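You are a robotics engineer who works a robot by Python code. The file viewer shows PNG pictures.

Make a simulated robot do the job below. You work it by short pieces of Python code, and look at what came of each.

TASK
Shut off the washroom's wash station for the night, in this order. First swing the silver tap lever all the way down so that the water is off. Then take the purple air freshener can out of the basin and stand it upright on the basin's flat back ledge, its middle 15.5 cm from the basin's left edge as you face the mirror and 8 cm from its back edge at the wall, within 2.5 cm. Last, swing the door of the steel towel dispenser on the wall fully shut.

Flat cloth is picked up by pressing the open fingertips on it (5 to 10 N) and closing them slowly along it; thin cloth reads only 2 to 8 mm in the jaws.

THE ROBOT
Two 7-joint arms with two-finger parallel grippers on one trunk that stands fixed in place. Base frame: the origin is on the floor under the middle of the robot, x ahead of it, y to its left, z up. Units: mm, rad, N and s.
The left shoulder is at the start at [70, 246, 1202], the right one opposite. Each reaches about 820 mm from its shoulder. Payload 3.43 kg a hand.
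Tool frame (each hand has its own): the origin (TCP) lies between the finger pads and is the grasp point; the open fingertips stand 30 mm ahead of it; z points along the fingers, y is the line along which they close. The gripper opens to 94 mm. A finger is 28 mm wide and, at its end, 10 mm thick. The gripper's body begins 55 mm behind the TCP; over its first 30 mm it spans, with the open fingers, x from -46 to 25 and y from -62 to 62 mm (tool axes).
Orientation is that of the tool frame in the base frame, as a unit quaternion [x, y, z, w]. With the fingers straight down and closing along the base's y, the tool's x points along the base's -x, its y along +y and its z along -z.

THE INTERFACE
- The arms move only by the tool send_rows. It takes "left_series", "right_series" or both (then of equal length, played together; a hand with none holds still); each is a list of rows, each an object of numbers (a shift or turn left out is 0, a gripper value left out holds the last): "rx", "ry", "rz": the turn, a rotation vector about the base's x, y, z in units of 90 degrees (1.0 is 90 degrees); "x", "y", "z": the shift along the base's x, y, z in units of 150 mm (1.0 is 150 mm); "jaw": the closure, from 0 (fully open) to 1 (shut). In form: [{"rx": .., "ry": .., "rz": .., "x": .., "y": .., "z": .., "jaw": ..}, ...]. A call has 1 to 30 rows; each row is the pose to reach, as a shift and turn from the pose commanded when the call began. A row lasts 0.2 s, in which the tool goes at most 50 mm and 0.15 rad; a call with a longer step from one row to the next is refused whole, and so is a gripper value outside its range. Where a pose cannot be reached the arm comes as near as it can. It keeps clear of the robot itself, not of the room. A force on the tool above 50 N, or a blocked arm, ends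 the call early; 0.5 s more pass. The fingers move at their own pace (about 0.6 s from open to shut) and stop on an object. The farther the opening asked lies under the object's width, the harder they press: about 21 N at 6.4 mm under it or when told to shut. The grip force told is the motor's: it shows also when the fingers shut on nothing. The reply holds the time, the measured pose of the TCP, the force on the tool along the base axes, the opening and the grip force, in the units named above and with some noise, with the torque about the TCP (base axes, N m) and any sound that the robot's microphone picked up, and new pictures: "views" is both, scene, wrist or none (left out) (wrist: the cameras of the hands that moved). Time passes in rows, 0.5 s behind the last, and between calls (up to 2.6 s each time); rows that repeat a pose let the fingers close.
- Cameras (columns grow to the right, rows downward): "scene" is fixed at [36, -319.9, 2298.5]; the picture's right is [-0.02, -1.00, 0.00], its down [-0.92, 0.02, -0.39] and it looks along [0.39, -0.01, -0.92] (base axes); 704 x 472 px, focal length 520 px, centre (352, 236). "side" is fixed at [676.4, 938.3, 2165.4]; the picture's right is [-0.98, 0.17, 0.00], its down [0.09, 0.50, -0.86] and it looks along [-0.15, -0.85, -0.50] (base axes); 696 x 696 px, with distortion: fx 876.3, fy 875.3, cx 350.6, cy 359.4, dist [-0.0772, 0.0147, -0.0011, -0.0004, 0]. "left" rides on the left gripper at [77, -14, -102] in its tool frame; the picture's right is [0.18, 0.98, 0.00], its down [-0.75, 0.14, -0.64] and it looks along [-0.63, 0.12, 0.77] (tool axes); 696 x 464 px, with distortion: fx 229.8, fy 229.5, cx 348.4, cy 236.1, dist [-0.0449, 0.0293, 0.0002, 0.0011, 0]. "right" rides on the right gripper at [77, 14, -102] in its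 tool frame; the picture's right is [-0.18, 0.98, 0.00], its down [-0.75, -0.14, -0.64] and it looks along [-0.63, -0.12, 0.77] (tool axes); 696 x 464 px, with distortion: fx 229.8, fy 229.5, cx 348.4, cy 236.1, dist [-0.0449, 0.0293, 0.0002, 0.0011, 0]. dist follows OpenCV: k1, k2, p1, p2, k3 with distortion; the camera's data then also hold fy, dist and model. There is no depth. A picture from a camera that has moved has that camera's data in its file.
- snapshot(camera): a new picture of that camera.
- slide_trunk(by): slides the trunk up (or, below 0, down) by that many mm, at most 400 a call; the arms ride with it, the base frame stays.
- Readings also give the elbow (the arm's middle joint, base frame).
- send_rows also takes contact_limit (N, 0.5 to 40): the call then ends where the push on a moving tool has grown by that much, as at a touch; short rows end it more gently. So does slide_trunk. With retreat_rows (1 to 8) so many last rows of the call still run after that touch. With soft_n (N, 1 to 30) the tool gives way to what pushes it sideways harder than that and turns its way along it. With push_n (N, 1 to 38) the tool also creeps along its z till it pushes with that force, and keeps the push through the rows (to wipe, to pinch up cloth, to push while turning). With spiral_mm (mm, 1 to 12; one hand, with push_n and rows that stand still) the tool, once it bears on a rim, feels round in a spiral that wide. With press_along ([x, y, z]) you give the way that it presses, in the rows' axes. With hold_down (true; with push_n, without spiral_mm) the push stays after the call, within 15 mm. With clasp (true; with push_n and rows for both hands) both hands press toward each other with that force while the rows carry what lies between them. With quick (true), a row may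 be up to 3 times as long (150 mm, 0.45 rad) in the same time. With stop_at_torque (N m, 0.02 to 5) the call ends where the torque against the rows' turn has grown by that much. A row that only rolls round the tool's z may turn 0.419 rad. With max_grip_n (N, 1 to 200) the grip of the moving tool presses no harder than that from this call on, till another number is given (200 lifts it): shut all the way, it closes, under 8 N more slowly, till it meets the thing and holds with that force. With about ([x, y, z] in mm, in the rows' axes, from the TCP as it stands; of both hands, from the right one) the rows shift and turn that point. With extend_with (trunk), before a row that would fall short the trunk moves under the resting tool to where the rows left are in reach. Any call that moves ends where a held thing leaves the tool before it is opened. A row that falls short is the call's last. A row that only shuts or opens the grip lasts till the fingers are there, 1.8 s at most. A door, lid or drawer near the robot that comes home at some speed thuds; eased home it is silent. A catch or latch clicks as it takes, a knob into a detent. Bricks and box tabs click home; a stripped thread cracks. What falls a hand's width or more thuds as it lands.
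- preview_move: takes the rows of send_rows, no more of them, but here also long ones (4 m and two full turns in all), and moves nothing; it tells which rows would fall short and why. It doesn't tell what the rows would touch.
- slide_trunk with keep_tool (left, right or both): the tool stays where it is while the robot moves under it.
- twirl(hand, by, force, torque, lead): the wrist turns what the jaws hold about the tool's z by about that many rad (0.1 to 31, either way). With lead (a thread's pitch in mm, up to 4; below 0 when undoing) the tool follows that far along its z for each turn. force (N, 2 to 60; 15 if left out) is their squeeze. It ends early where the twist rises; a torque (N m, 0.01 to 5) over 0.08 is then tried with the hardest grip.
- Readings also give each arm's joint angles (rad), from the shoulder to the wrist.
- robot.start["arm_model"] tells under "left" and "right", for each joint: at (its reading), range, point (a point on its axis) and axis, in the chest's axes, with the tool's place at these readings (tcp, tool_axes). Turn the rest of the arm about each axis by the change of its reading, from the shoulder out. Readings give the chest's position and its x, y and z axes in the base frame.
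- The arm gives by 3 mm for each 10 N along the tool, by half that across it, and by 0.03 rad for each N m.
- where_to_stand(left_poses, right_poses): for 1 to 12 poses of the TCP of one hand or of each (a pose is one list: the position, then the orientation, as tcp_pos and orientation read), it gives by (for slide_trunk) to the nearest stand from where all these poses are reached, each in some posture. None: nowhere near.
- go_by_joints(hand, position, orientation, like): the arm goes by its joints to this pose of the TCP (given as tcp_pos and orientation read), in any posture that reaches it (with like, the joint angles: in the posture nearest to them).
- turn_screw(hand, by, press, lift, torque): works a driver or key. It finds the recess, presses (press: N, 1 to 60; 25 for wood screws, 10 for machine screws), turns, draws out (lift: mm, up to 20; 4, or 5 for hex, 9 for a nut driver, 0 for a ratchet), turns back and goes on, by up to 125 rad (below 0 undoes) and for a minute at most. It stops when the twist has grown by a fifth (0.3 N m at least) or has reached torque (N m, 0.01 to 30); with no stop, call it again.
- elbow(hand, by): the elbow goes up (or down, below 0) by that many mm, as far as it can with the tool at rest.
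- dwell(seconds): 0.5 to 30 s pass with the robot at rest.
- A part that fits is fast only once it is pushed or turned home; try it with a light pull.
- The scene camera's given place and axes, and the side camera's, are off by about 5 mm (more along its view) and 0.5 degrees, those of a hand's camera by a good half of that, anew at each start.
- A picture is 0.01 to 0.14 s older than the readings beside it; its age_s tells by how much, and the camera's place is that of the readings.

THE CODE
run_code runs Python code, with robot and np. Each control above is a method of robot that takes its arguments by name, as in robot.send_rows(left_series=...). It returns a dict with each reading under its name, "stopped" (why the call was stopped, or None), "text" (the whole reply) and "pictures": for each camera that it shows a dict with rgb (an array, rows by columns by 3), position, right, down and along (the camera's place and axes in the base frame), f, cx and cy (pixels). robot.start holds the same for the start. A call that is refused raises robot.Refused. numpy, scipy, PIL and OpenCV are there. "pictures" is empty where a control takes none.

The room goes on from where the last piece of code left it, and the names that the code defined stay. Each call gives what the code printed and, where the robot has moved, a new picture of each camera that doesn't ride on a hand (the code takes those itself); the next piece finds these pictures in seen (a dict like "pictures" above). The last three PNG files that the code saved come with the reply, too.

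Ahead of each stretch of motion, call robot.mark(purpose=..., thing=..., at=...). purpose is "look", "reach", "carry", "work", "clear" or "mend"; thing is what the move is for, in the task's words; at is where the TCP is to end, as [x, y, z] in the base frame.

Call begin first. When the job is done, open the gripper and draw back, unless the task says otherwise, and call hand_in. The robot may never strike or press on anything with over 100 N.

Request:
begin()

```text
The code runs in /workdir/runs/start0.
clock: 0.0
left_tcp_pos: [519.6, 247.5, 1341.5]
left_orientation: [0.0, 1.0, 0.0, 0.001]
left_ft_force: [0.5, -0.4, 0.9]
left_ft_torque: [0.0, 0.01, 0.0]
left_width: 94.1
left_grasp_force: 0.1
left_joint angles: [2.791, 0.216, 0.311, 1.152, 0.414, -2.103, 0.908]
left_elbow: [194.3, 300.9, 1458.5]
right_tcp_pos: [624.4, -245.6, 1218.4]
right_orientation: [0.0, 1.0, 0.0, 0.0]
right_ft_force: [-0.3, 0.1, -0.8]
right_ft_torque: [-0.01, -0.02, 0.04]
right_width: 94.0
right_grasp_force: 0.1
right_joint angles: [2.393, 0.035, 0.068, 0.866, 0.515, -1.85, 0.616]
right_elbow: [290.3, -253.7, 1393.3]
trunk travel left (down, up): [-782.0, 58.0]
chest position: [0.4, -0.3, 1202.3]
chest axes: [[1.0, 0.0, -0.0002], [0.0, 1.0, 0.0], [0.0002, 0.0, 1.0]]
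at 0 s; pictures: scene, side
```

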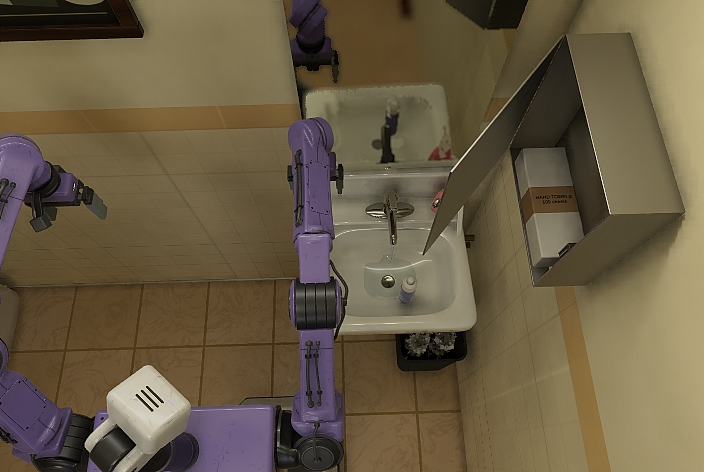

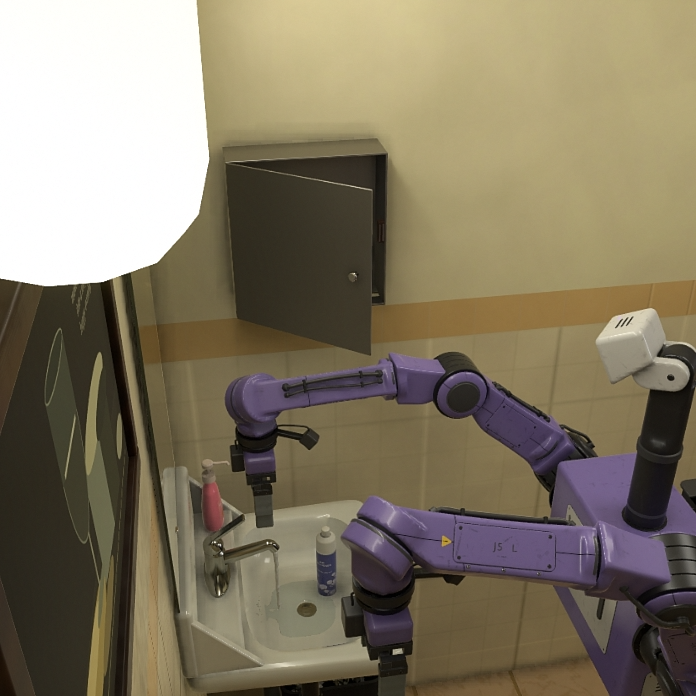

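```python
import cv2, json
from PIL import Image
print(robot.start.keys())
print(robot.start['arm_model'])
P0={}
for c in ['scene','side','left','right']:
    r=robot.snapshot(camera=c)
    P0[c]=r['pictures'][c]
    print(c,{k:v for k,v in P0[c].items() if k!='rgb'})
def crop(p,box,s,name):
    im=Image.fromarray(p['rgb'] if isinstance(p,dict) else p).crop(box)
    im=im.resize((int(im.width*s),int(im.height*s)),Image.BICUBIC); im.save(name)
crop(P0['scene'],(310,140,490,350),5,'a.png')
crop(P0['side'],(150,440,400,696),4,'b.png')
crop(P0['right'],(0,0,696,464),2,'c.png')
```

```text
dict_keys(['stopped', 'text', 'clock', 'left_tcp_pos', 'left_orientation', 'left_ft_force', 'left_ft_torque', 'left_width', 'left_grasp_force', 'left_joint angles', 'left_elbow', 'right_tcp_pos', 'right_orientation', 'right_ft_force', 'right_ft_torque', 'right_width', 'right_grasp_force', 'right_joint angles', 'right_elbow', 'trunk travel left (down, up)', 'chest position', 'chest axes', 'pictures', 'arm_model'])
{'left': {'at': [2.79096, 0.2159, 0.31137, 1.15122, 0.41417, -2.10225, 0.90792], 'range': [[-1.15192, 2.96706], [-0.40143, 2.56563], [-2.56563, 2.56563], [0.03491, 2.51327], [-2.86234, 2.86234], [-2.86234, 2.86234], [-3.00197, 3.00197]], 'point': [[69.8, 177.1, 0.1], [69.8, 246.3, 0.1], [98.9, 264.9, 79.8], [194.1, 299.4, 257.8], [296.3, 288.9, 300.0], [517.8, 246.6, 329.9], [517.9, 246.6, 274.9]], 'axis': [[0.0, -1.0, 0.0], [-0.9392, 0.0, 0.3434], [-0.3354, -0.2141, -0.9174], [0.2178, 0.9298, -0.2966], [-0.9737, 0.1861, -0.1315], [-0.683, -0.5334, 0.499], [-0.0017, 0.0, 1.0]], 'slides': [False, False, False, False, False, False, False], 'tcp': [518.1, 246.6, 139.9], 'tool_axes': [[-1.0, -0.0008, -0.0017], [-0.0008, 1.0, 0.0], [0.0017, 0.0, -1.0]]}, 'right': {'at': [2.39285, 0.03421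, 0.06842, 0.86621, 0.51487, -1.85092, 0.6161], 'range': [[-1.15192, 2.96706], [-0.40143, 2.56563], [-2.56563, 2.56563], [0.03491, 2.51327], [-2.86234, 2.86234], [-2.86234, 2.86234], [-3.00197, 3.00197]], 'point': [[69.8, -177.1, 0.1], [69.8, -246.3, 0.1], [128.9, -249.3, 63.7], [288.5, -254.2, 192.0], [396.7, -253.1, 217.1], [623.8, -246.3, 207.6], [623.9, -246.3, 152.6]], 'axis': [[0.0, -1.0, 0.0], [0.7326, 0.0, -0.6806], [0.6802, -0.0342, 0.7322], [-0.0268, 0.9971, 0.0715], [0.9987, 0.0298, -0.0417], [0.5011, -0.7065, -0.4998], [0.0012, 0.0002, -1.0]], 'slides': [False, False, False, False, False, False, False], 'tcp': [624.0, -246.3, 17.6], 'tool_axes': [[-1.0, -0.0002, -0.0011], [-0.0002, 1.0, 0.0002], [0.0012, 0.0002, -1.0]]}}
scene {'position': array([  36. , -319.9, 2298.5]), 'right': array([-0.0244, -0.9997,  0.    ]), 'down': array([-0.9217,  0.0225, -0.3871]), 'along': array([ 0.387 , -0.0094, -0.922 ]), 'f': 519.9, 'cx': 352.0, 'cy': 236.0, 'age_s': 0.097}
side {'position': array([ 676.4,  938.3, 2165.4]), 'right': array([-0.9848,  0.1735,  0.    ]), 'down': array([ 0.0874,  0.4962, -0.8638]), 'along': array([-0.1499, -0.8507, -0.5038]), 'f': 876.3, 'cx': 350.6, 'cy': 359.4, 'fy': 875.3, 'dist': array([-0.0772,  0.0147, -0.0011, -0.0004,  0.    ]), 'model': 'radial', 'age_s': 0.072}
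left {'position': array([ 441.2,  232.1, 1443.9]), 'right': array([-1.854e-01,  9.827e-01,  9.000e-04]), 'down': array([0.7534, 0.1416, 0.6421]), 'along': array([ 0.6309,  0.1198, -0.7665]), 'f': 229.8, 'cx': 348.4, 'cy': 236.1, 'fy': 229.5, 'dist': array([-0.0449,  0.0293,  0.0002,  0.0011,  0.    ]), 'model': 'radial', 'age_s': 0.021}
right {'position': array([ 547.4, -231.1, 1321.5]), 'right': array([1.840e-01, 9.829e-01, 1.000e-04]), 'down': array([ 0.7528, -0.141 ,  0.6429]), 'along': array([ 0.632 , -0.1182, -0.7659]), 'f': 229.8, 'cx': 348.4, 'cy': 236.1, 'fy': 229.5, 'dist': array([-0.0449,  0.0293,  0.0002,  0.0011,  0.    ]), 'model': 'radial', 'age_s': 0.027}
at 0 s; pictures: a.png, b.png, c.png
```

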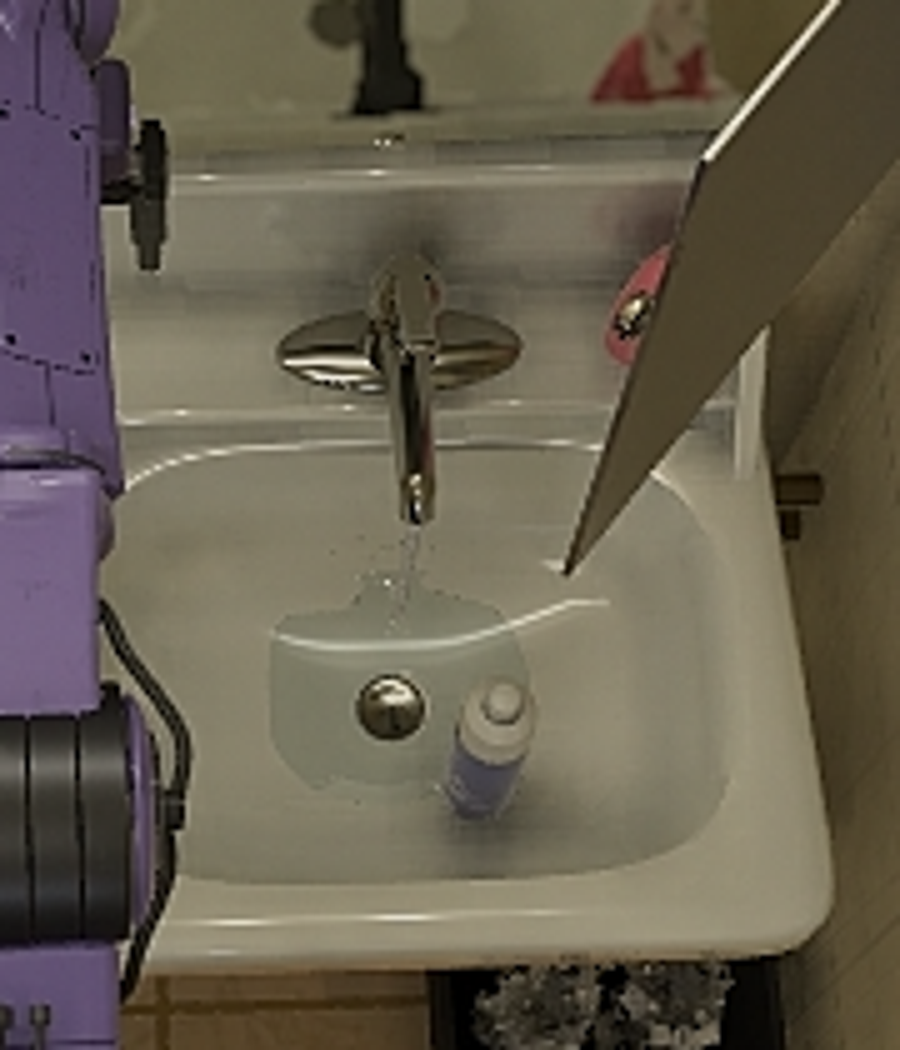

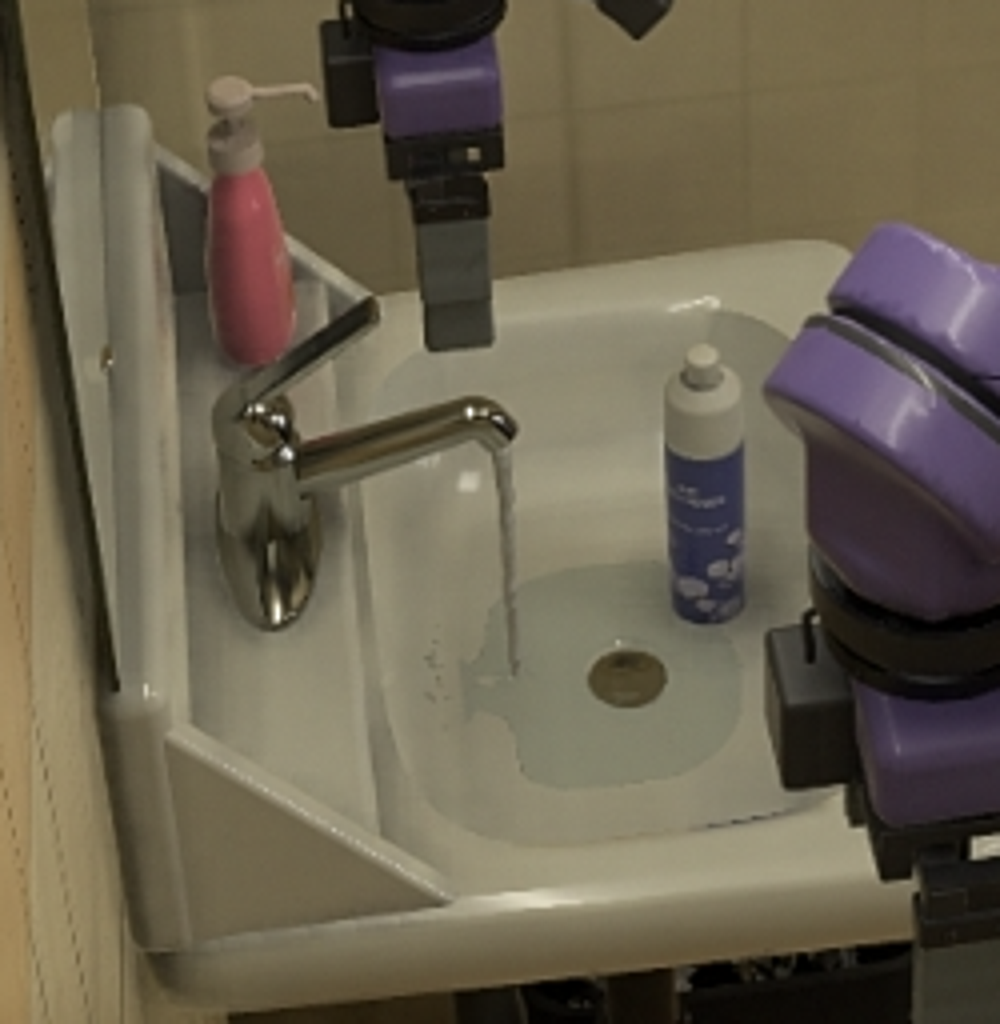

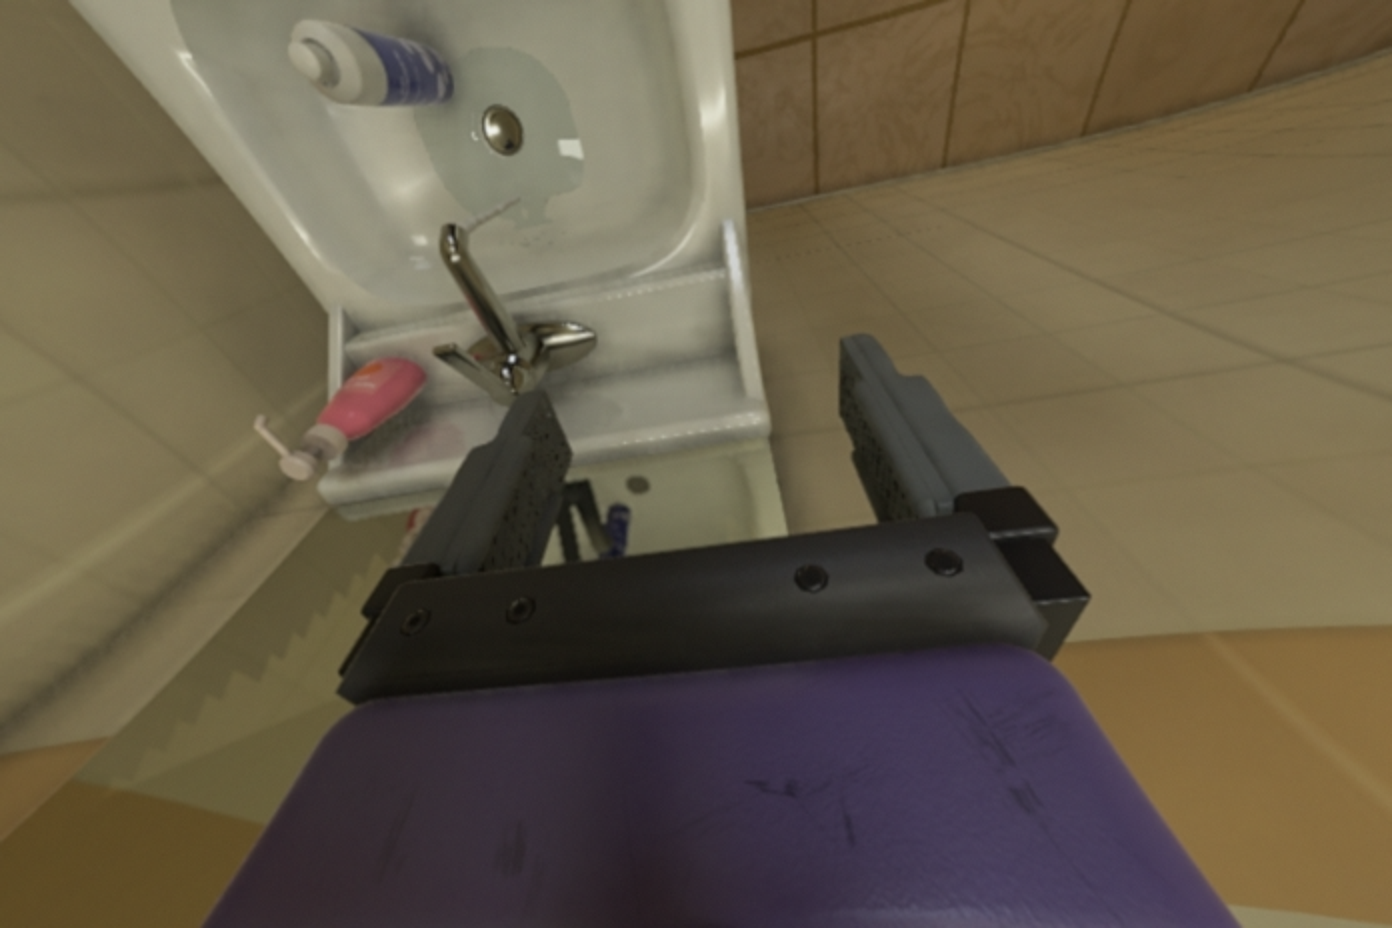

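```python
from PIL import ImageDraw
from scipy.spatial.transform import Rotation as R
from scipy.optimize import least_squares
np.set_printoptions(precision=1,suppress=True)
def snap(c,n=1):
    ps=[robot.snapshot(camera=c)['pictures'][c] for _ in range(n)]
    p=dict(ps[0]); p['rgb']=np.mean([q['rgb'].astype(float) for q in ps],0).round().astype(np.uint8)
    for k in ['position','right','down','along']: p[k]=np.mean([q[k] for q in ps],0)
    return p
def K(p): return np.array([[p['f'],0,p['cx']],[0,p.get('fy',p['f']),p['cy']],[0,0,1.]])
def D(p): return np.array(p.get('dist',np.zeros(5)),float)
def RM(p): return np.array([p['right'],p['down'],p['along']],float)
def ray(p,uv):
    n=cv2.undistortPointsIter(np.array([[uv]],float),K(p),D(p),None,None,(3,100,1e-9))[0,0]
    d=RM(p).T@np.array([n[0],n[1],1]); return np.array(p['position'],float),d/np.linalg.norm(d)
def proj(p,X):
    X=np.atleast_2d(np.array(X,float)); c=(X-p['position'])@RM(p).T
    return cv2.projectPoints(c,np.zeros(3),np.zeros(3),K(p),D(p))[0][:,0].squeeze()
def tri(obs):
    A=np.zeros((3,3));b=np.zeros(3)
    for p,uv in obs:
        o,d=ray(p,uv);M=np.eye(3)-np.outer(d,d);A+=M;b+=M@o
    X=np.linalg.solve(A,b)
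    res=[]
    for p,uv in obs:
        o,d=ray(p,uv);res.append(np.linalg.norm(np.cross(X-o,d)))
    return X,np.array(res)
def onplane(p,uv,ax,val):
    o,d=ray(p,uv);return o+d*(val-o[ax])/d[ax]
def grid(p,box,s,name,step=10,pts=None,gain=1.0):
    rgb=np.clip(p['rgb'].astype(float)*gain,0,255).astype(np.uint8)
    im=Image.fromarray(rgb).crop(box); im=im.resize((int(im.width*s),int(im.height*s)),Image.BICUBIC)
    d=ImageDraw.Draw(im)
    f=lambda u,v:((u-box[0]+.5)*s,(v-box[1]+.5)*s)
    for u in range((box[0]//step+1)*step,box[2],step):
        x=f(u,0)[0]; d.line([x,0,x,8],fill='yellow'); d.text((x-8,9),str(u),fill='yellow')
        for v in range((box[1]//step+1)*step,box[3],step):
            y=f(u,v)[1]; d.ellipse([x-1,y-1,x+1,y+1],fill='cyan')
    for v in range((box[1]//step+1)*step,box[3],step):
        y=f(0,v)[1]; d.line([0,y,8,y],fill='yellow'); d.text((10,y-5),str(v),fill='yellow')
    if pts is not None:
        for q in np.atleast_2d(proj(p,pts)):
            x,y=f(*q); d.ellipse([x-2,y-2,x+2,y+2],fill='red')
    im.save(name)
for c in ['scene','side','left','right']: P0[c]=snap(c,4)
grid(P0['scene'],(350,170,450,320),8,'a.png',gain=1.3)
grid(P0['side'],(190,495,350,630),8,'b.png',gain=1.3)
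grid(P0['right'],(130,0,310,220),6,'c.png',gain=1.3)
```

```text
at 0 s; pictures: a.png, b.png, c.png
```

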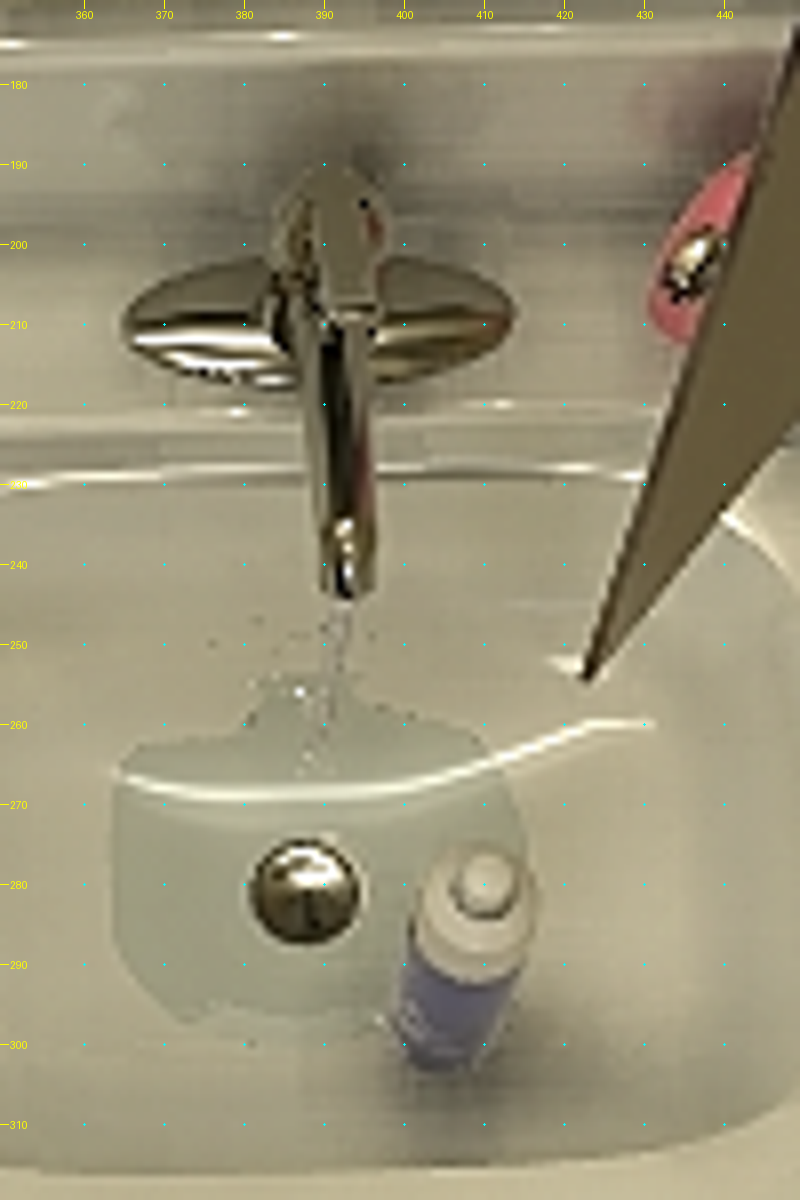

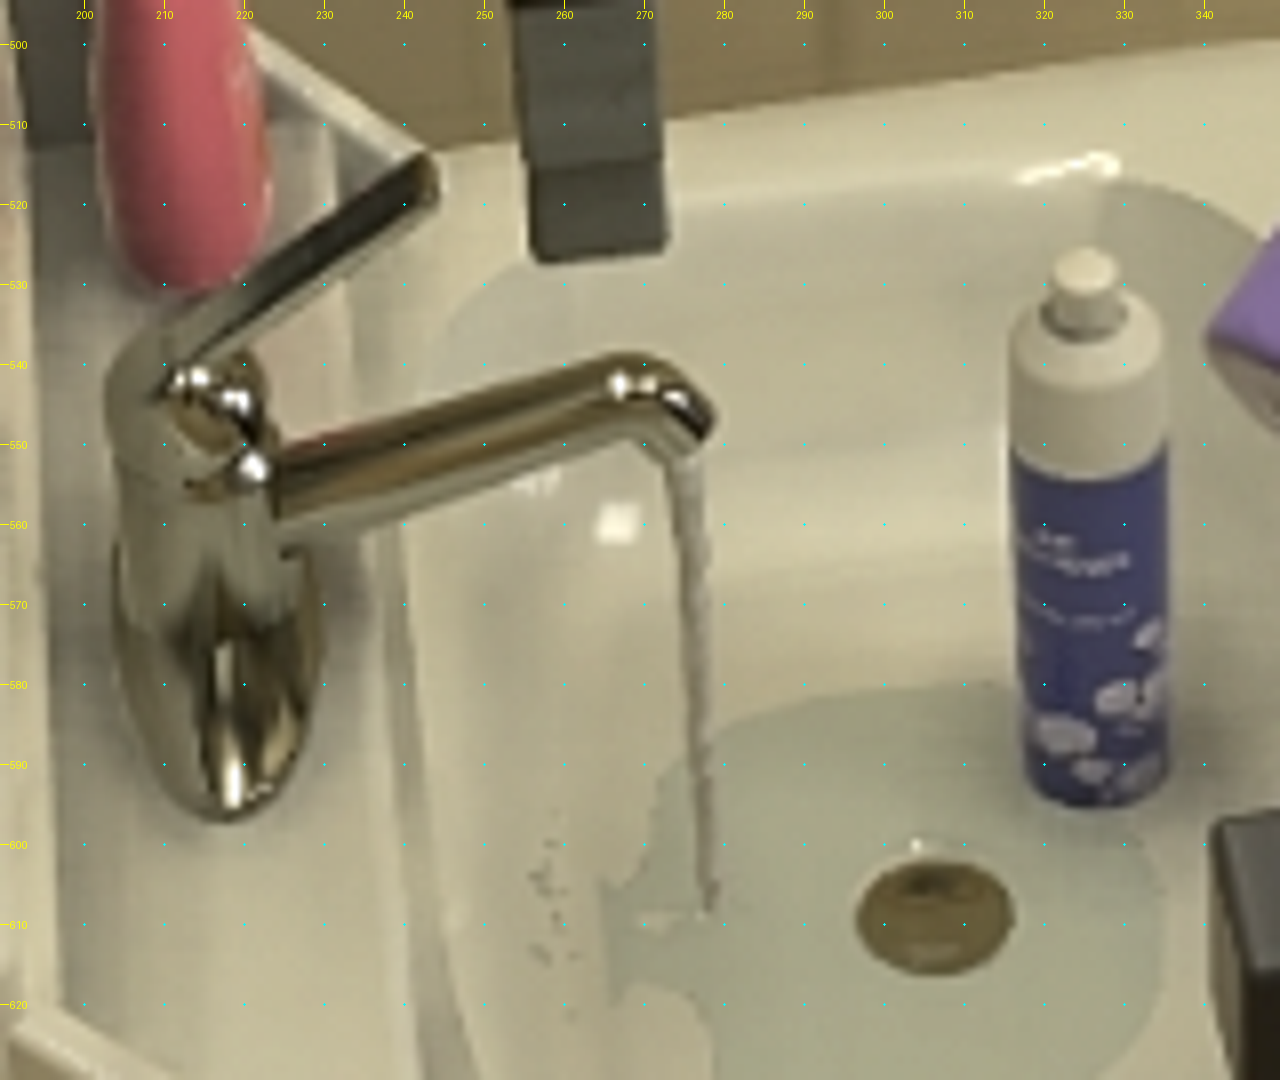

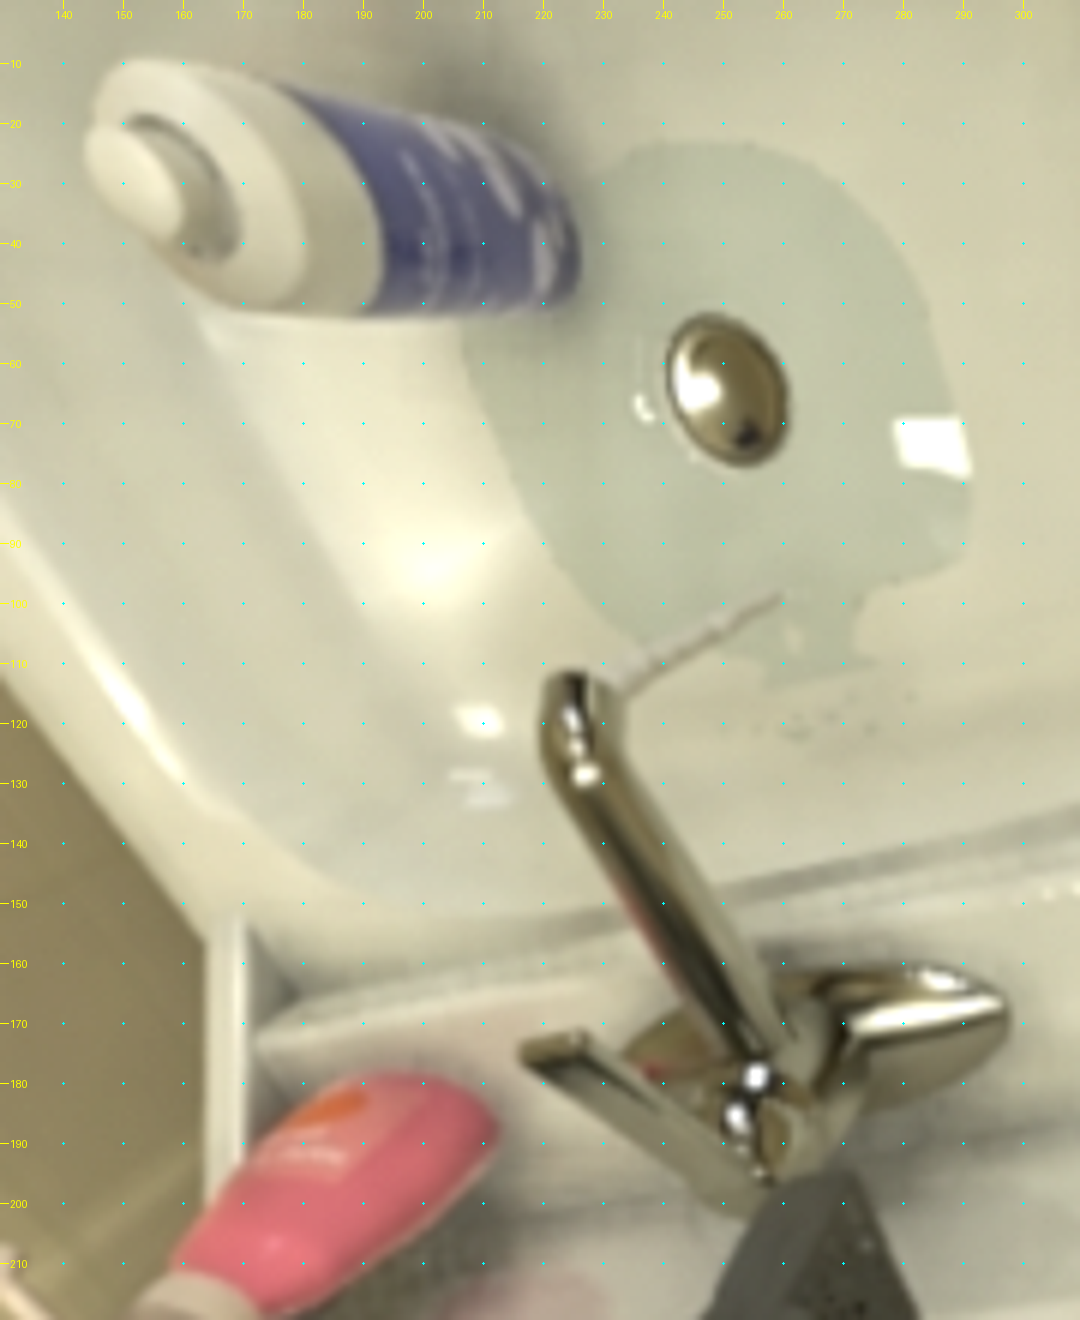

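```python
S,Dd,Rr,L=P0['scene'],P0['side'],P0['right'],P0['left']
F={'drain':[(387.5,281),(306.3,609),(250.5,64.5)],
'cantop':[(410,279.5),(325,528.3),(151.5,29.5)],
'levertip':[(393,208.5),(243,516),(221.5,173.5)],
'spouttip':[(392.8,244),(278.5,547.5),(225,111.5)],
'plateL':[(364.7,210),(218,597),(298,169)],
'leverroot':[(391.5,192),(209.5,539),(254,199)],
}
for k,v in F.items():
    print(k,*tri(list(zip([S,Dd,Rr],v))),'|',tri([(S,v[0]),(Dd,v[1])])[0],tri([(S,v[0]),(Rr,v[2])])[0],tri([(Dd,v[1]),(Rr,v[2])])[0])
grid(P0['left'],(0,0,400,300),3,'a.png',step=20,gain=1.2)
grid(P0['side'],(150,570,330,696),7,'b.png',gain=1.3)
grid(P0['right'],(260,70,420,280),6,'c.png',gain=1.3)
```

```text
drain [ 536.7 -442.3  719.9] [4.7 4.3 1.2] | [ 536.5 -443.   720. ] [ 538.6 -442.9  721. ] [ 534.9 -441.   719.2]
cantop [ 483.  -492.6  902.3] [2.6 2.7 1. ] | [ 482.6 -492.8  903. ] [ 484.4 -493.1  901.7] [ 481.9 -492.1  901.7]
levertip [ 656.6 -446.6 1001.2] [3.8 3.  1.3] | [ 656.5 -447.1 1001.8] [ 659.5 -448.3  997.8] [ 654.4 -442.3 1004.1]
spouttip [ 589.6 -448.6  903.8] [4.5 4.2 2. ] | [ 589.1 -449.6  904.3] [ 592.7 -450.3  900. ] [ 587.8 -443.7  907.7]
plateL [ 723.5 -373.5  859. ] [2.9 5.  2.8] | [ 722.3 -374.1  857.9] [ 729.8 -376.   850.5] [ 722.  -370.6  861.5]
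leverroot [ 731.3 -447.9  950.9] [7.  6.3 2.6] | [ 730.9 -449.4  951.3] [ 741.  -453.1  938.6] [ 726.6 -439.7  957. ]
at 0 s; pictures: a.png, b.png, c.png
```

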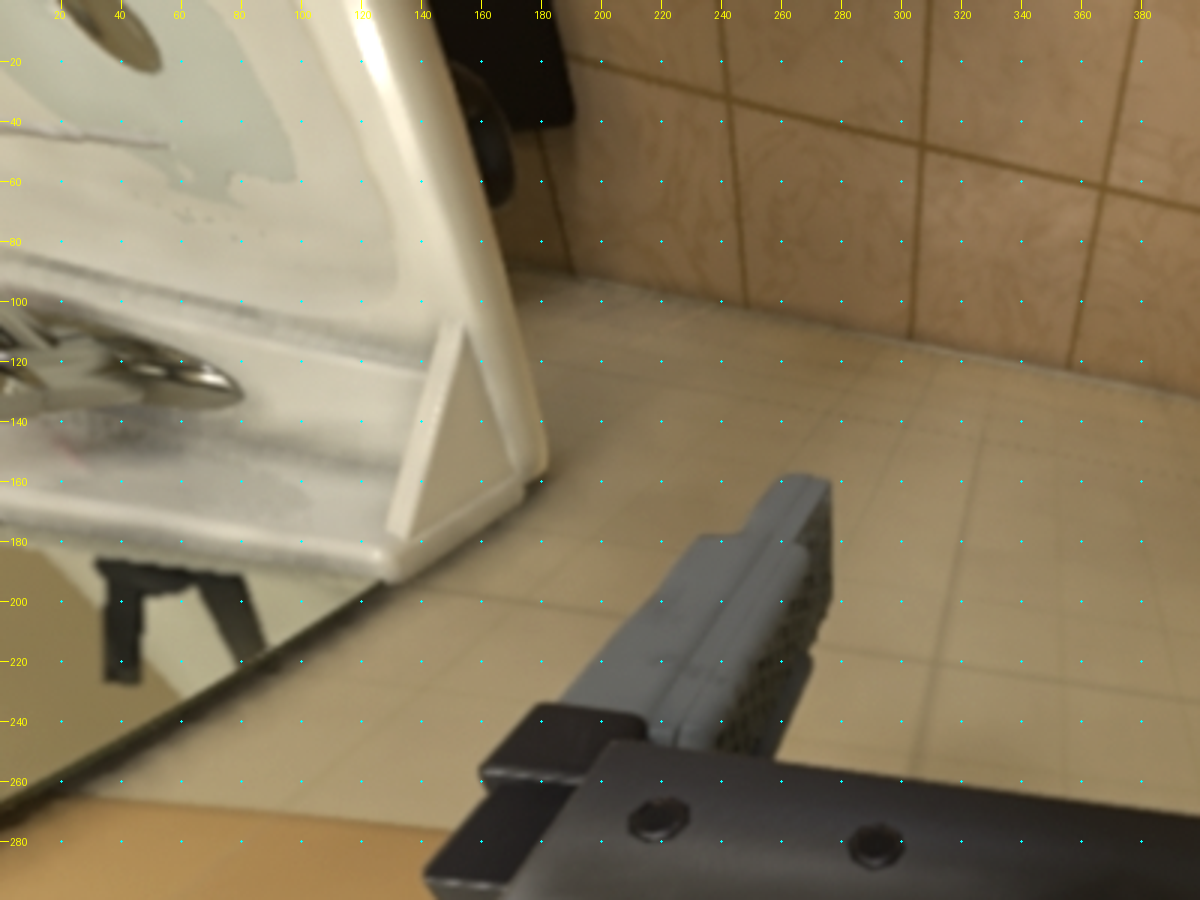

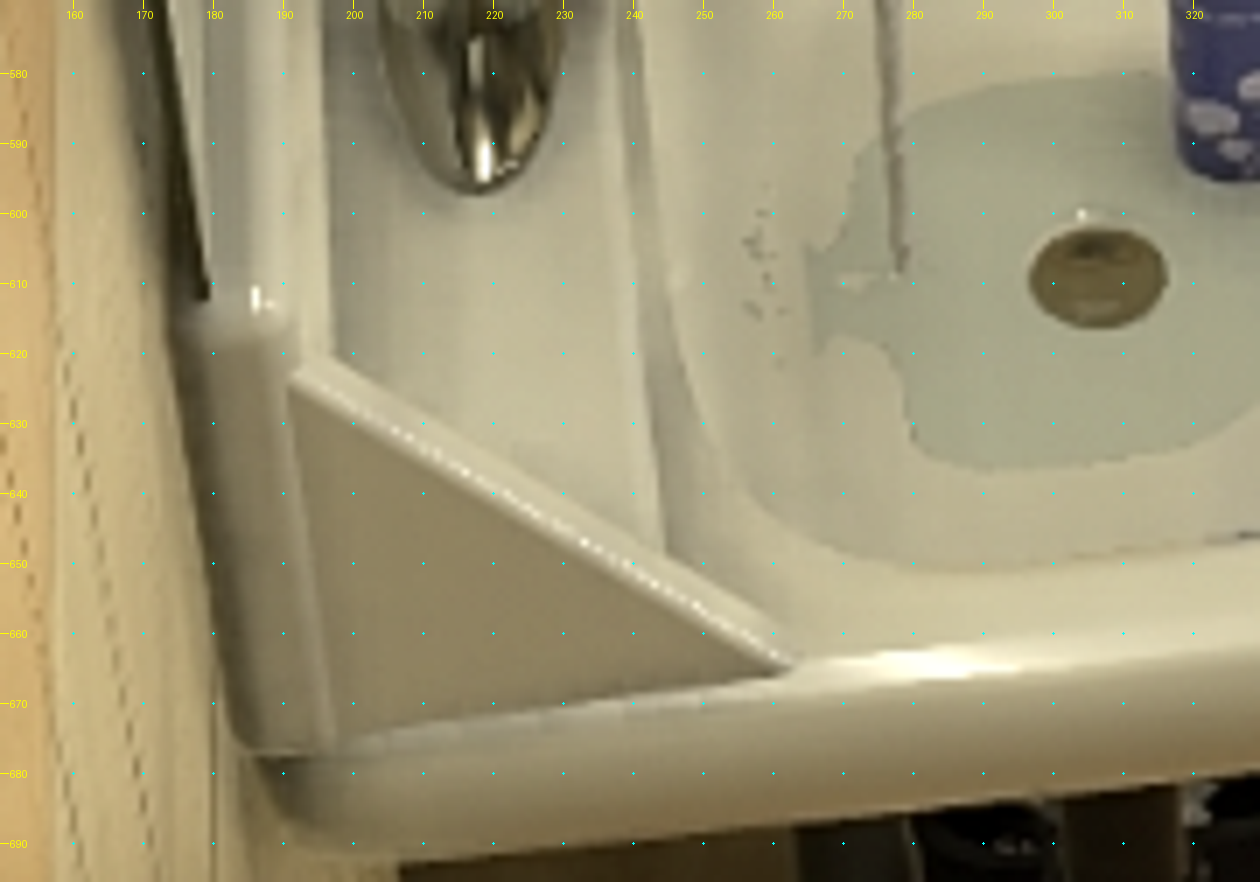

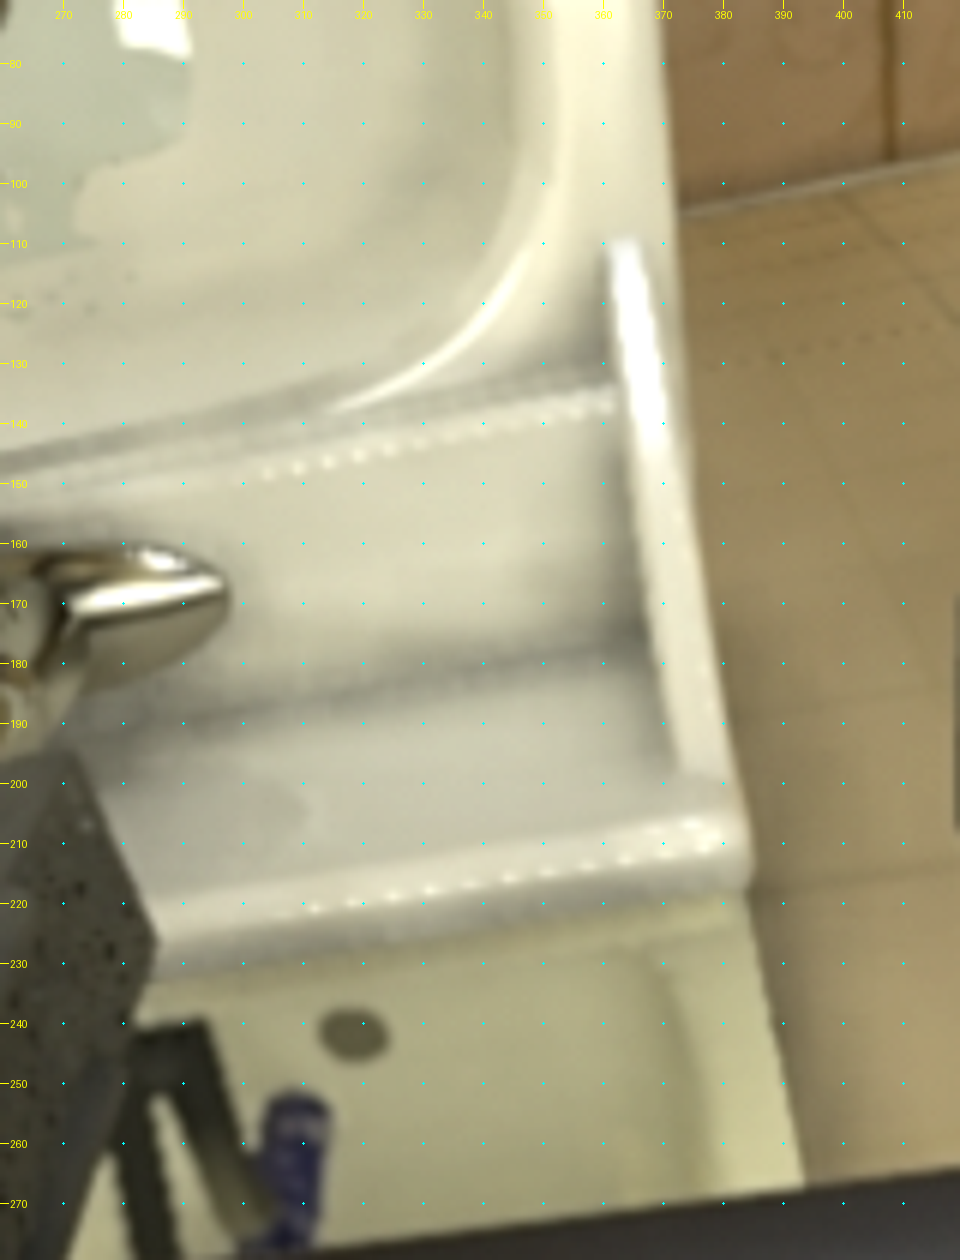

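```python
grid(P0['scene'],(410,20,700,300),4,'a.png',step=20,gain=1.4)
grid(P0['side'],(210,125,400,365),5,'b.png',gain=1.6)
grid(P0['scene'],(280,150,490,345),6,'c.png',gain=1.3)
print('gusset low',tri([(Dd,(262.5,662.5)),(Rr,(363.5,109)),(L,(150.5,107))]))
print('gusset up',tri([(Dd,(194,622)),(Rr,(377,200)),(L,(132,178))]))
print('plateL',tri([(S,(364.7,210)),(Dd,(218,597)),(Rr,(298,169)),(L,(81,131))]))
for uv in [(373,105),(420,95.5),(690,26)]: print(onplane(Rr,uv,2,0))
for uv in [(175,90),(400,132)]: print(onplane(L,uv,2,0))
for uv in [(20,287),(290,279)]: print(onplane(S,uv,2,0))
```

```text
gusset low (array([ 643.8, -220.2,  820.1]), array([0.6, 2.7, 3.2]))
gusset up (array([ 765.2, -218.5,  957.4]), array([3.6, 6.5, 3. ]))
plateL (array([ 722.9, -374. ,  856.7]), array([3.9, 3.9, 4.2, 4. ]))
[ 798.9 -150.4    0. ]
[799.1  86.    0. ]
[ 797.1 1128.7    0. ]
[ 789.2 -655.9    0. ]
[773.3 609.9   0. ]
[ 783.4 1191.4    0. ]
[791.7 -50.8   0. ]
at 0 s; pictures: a.png, b.png, c.png
```

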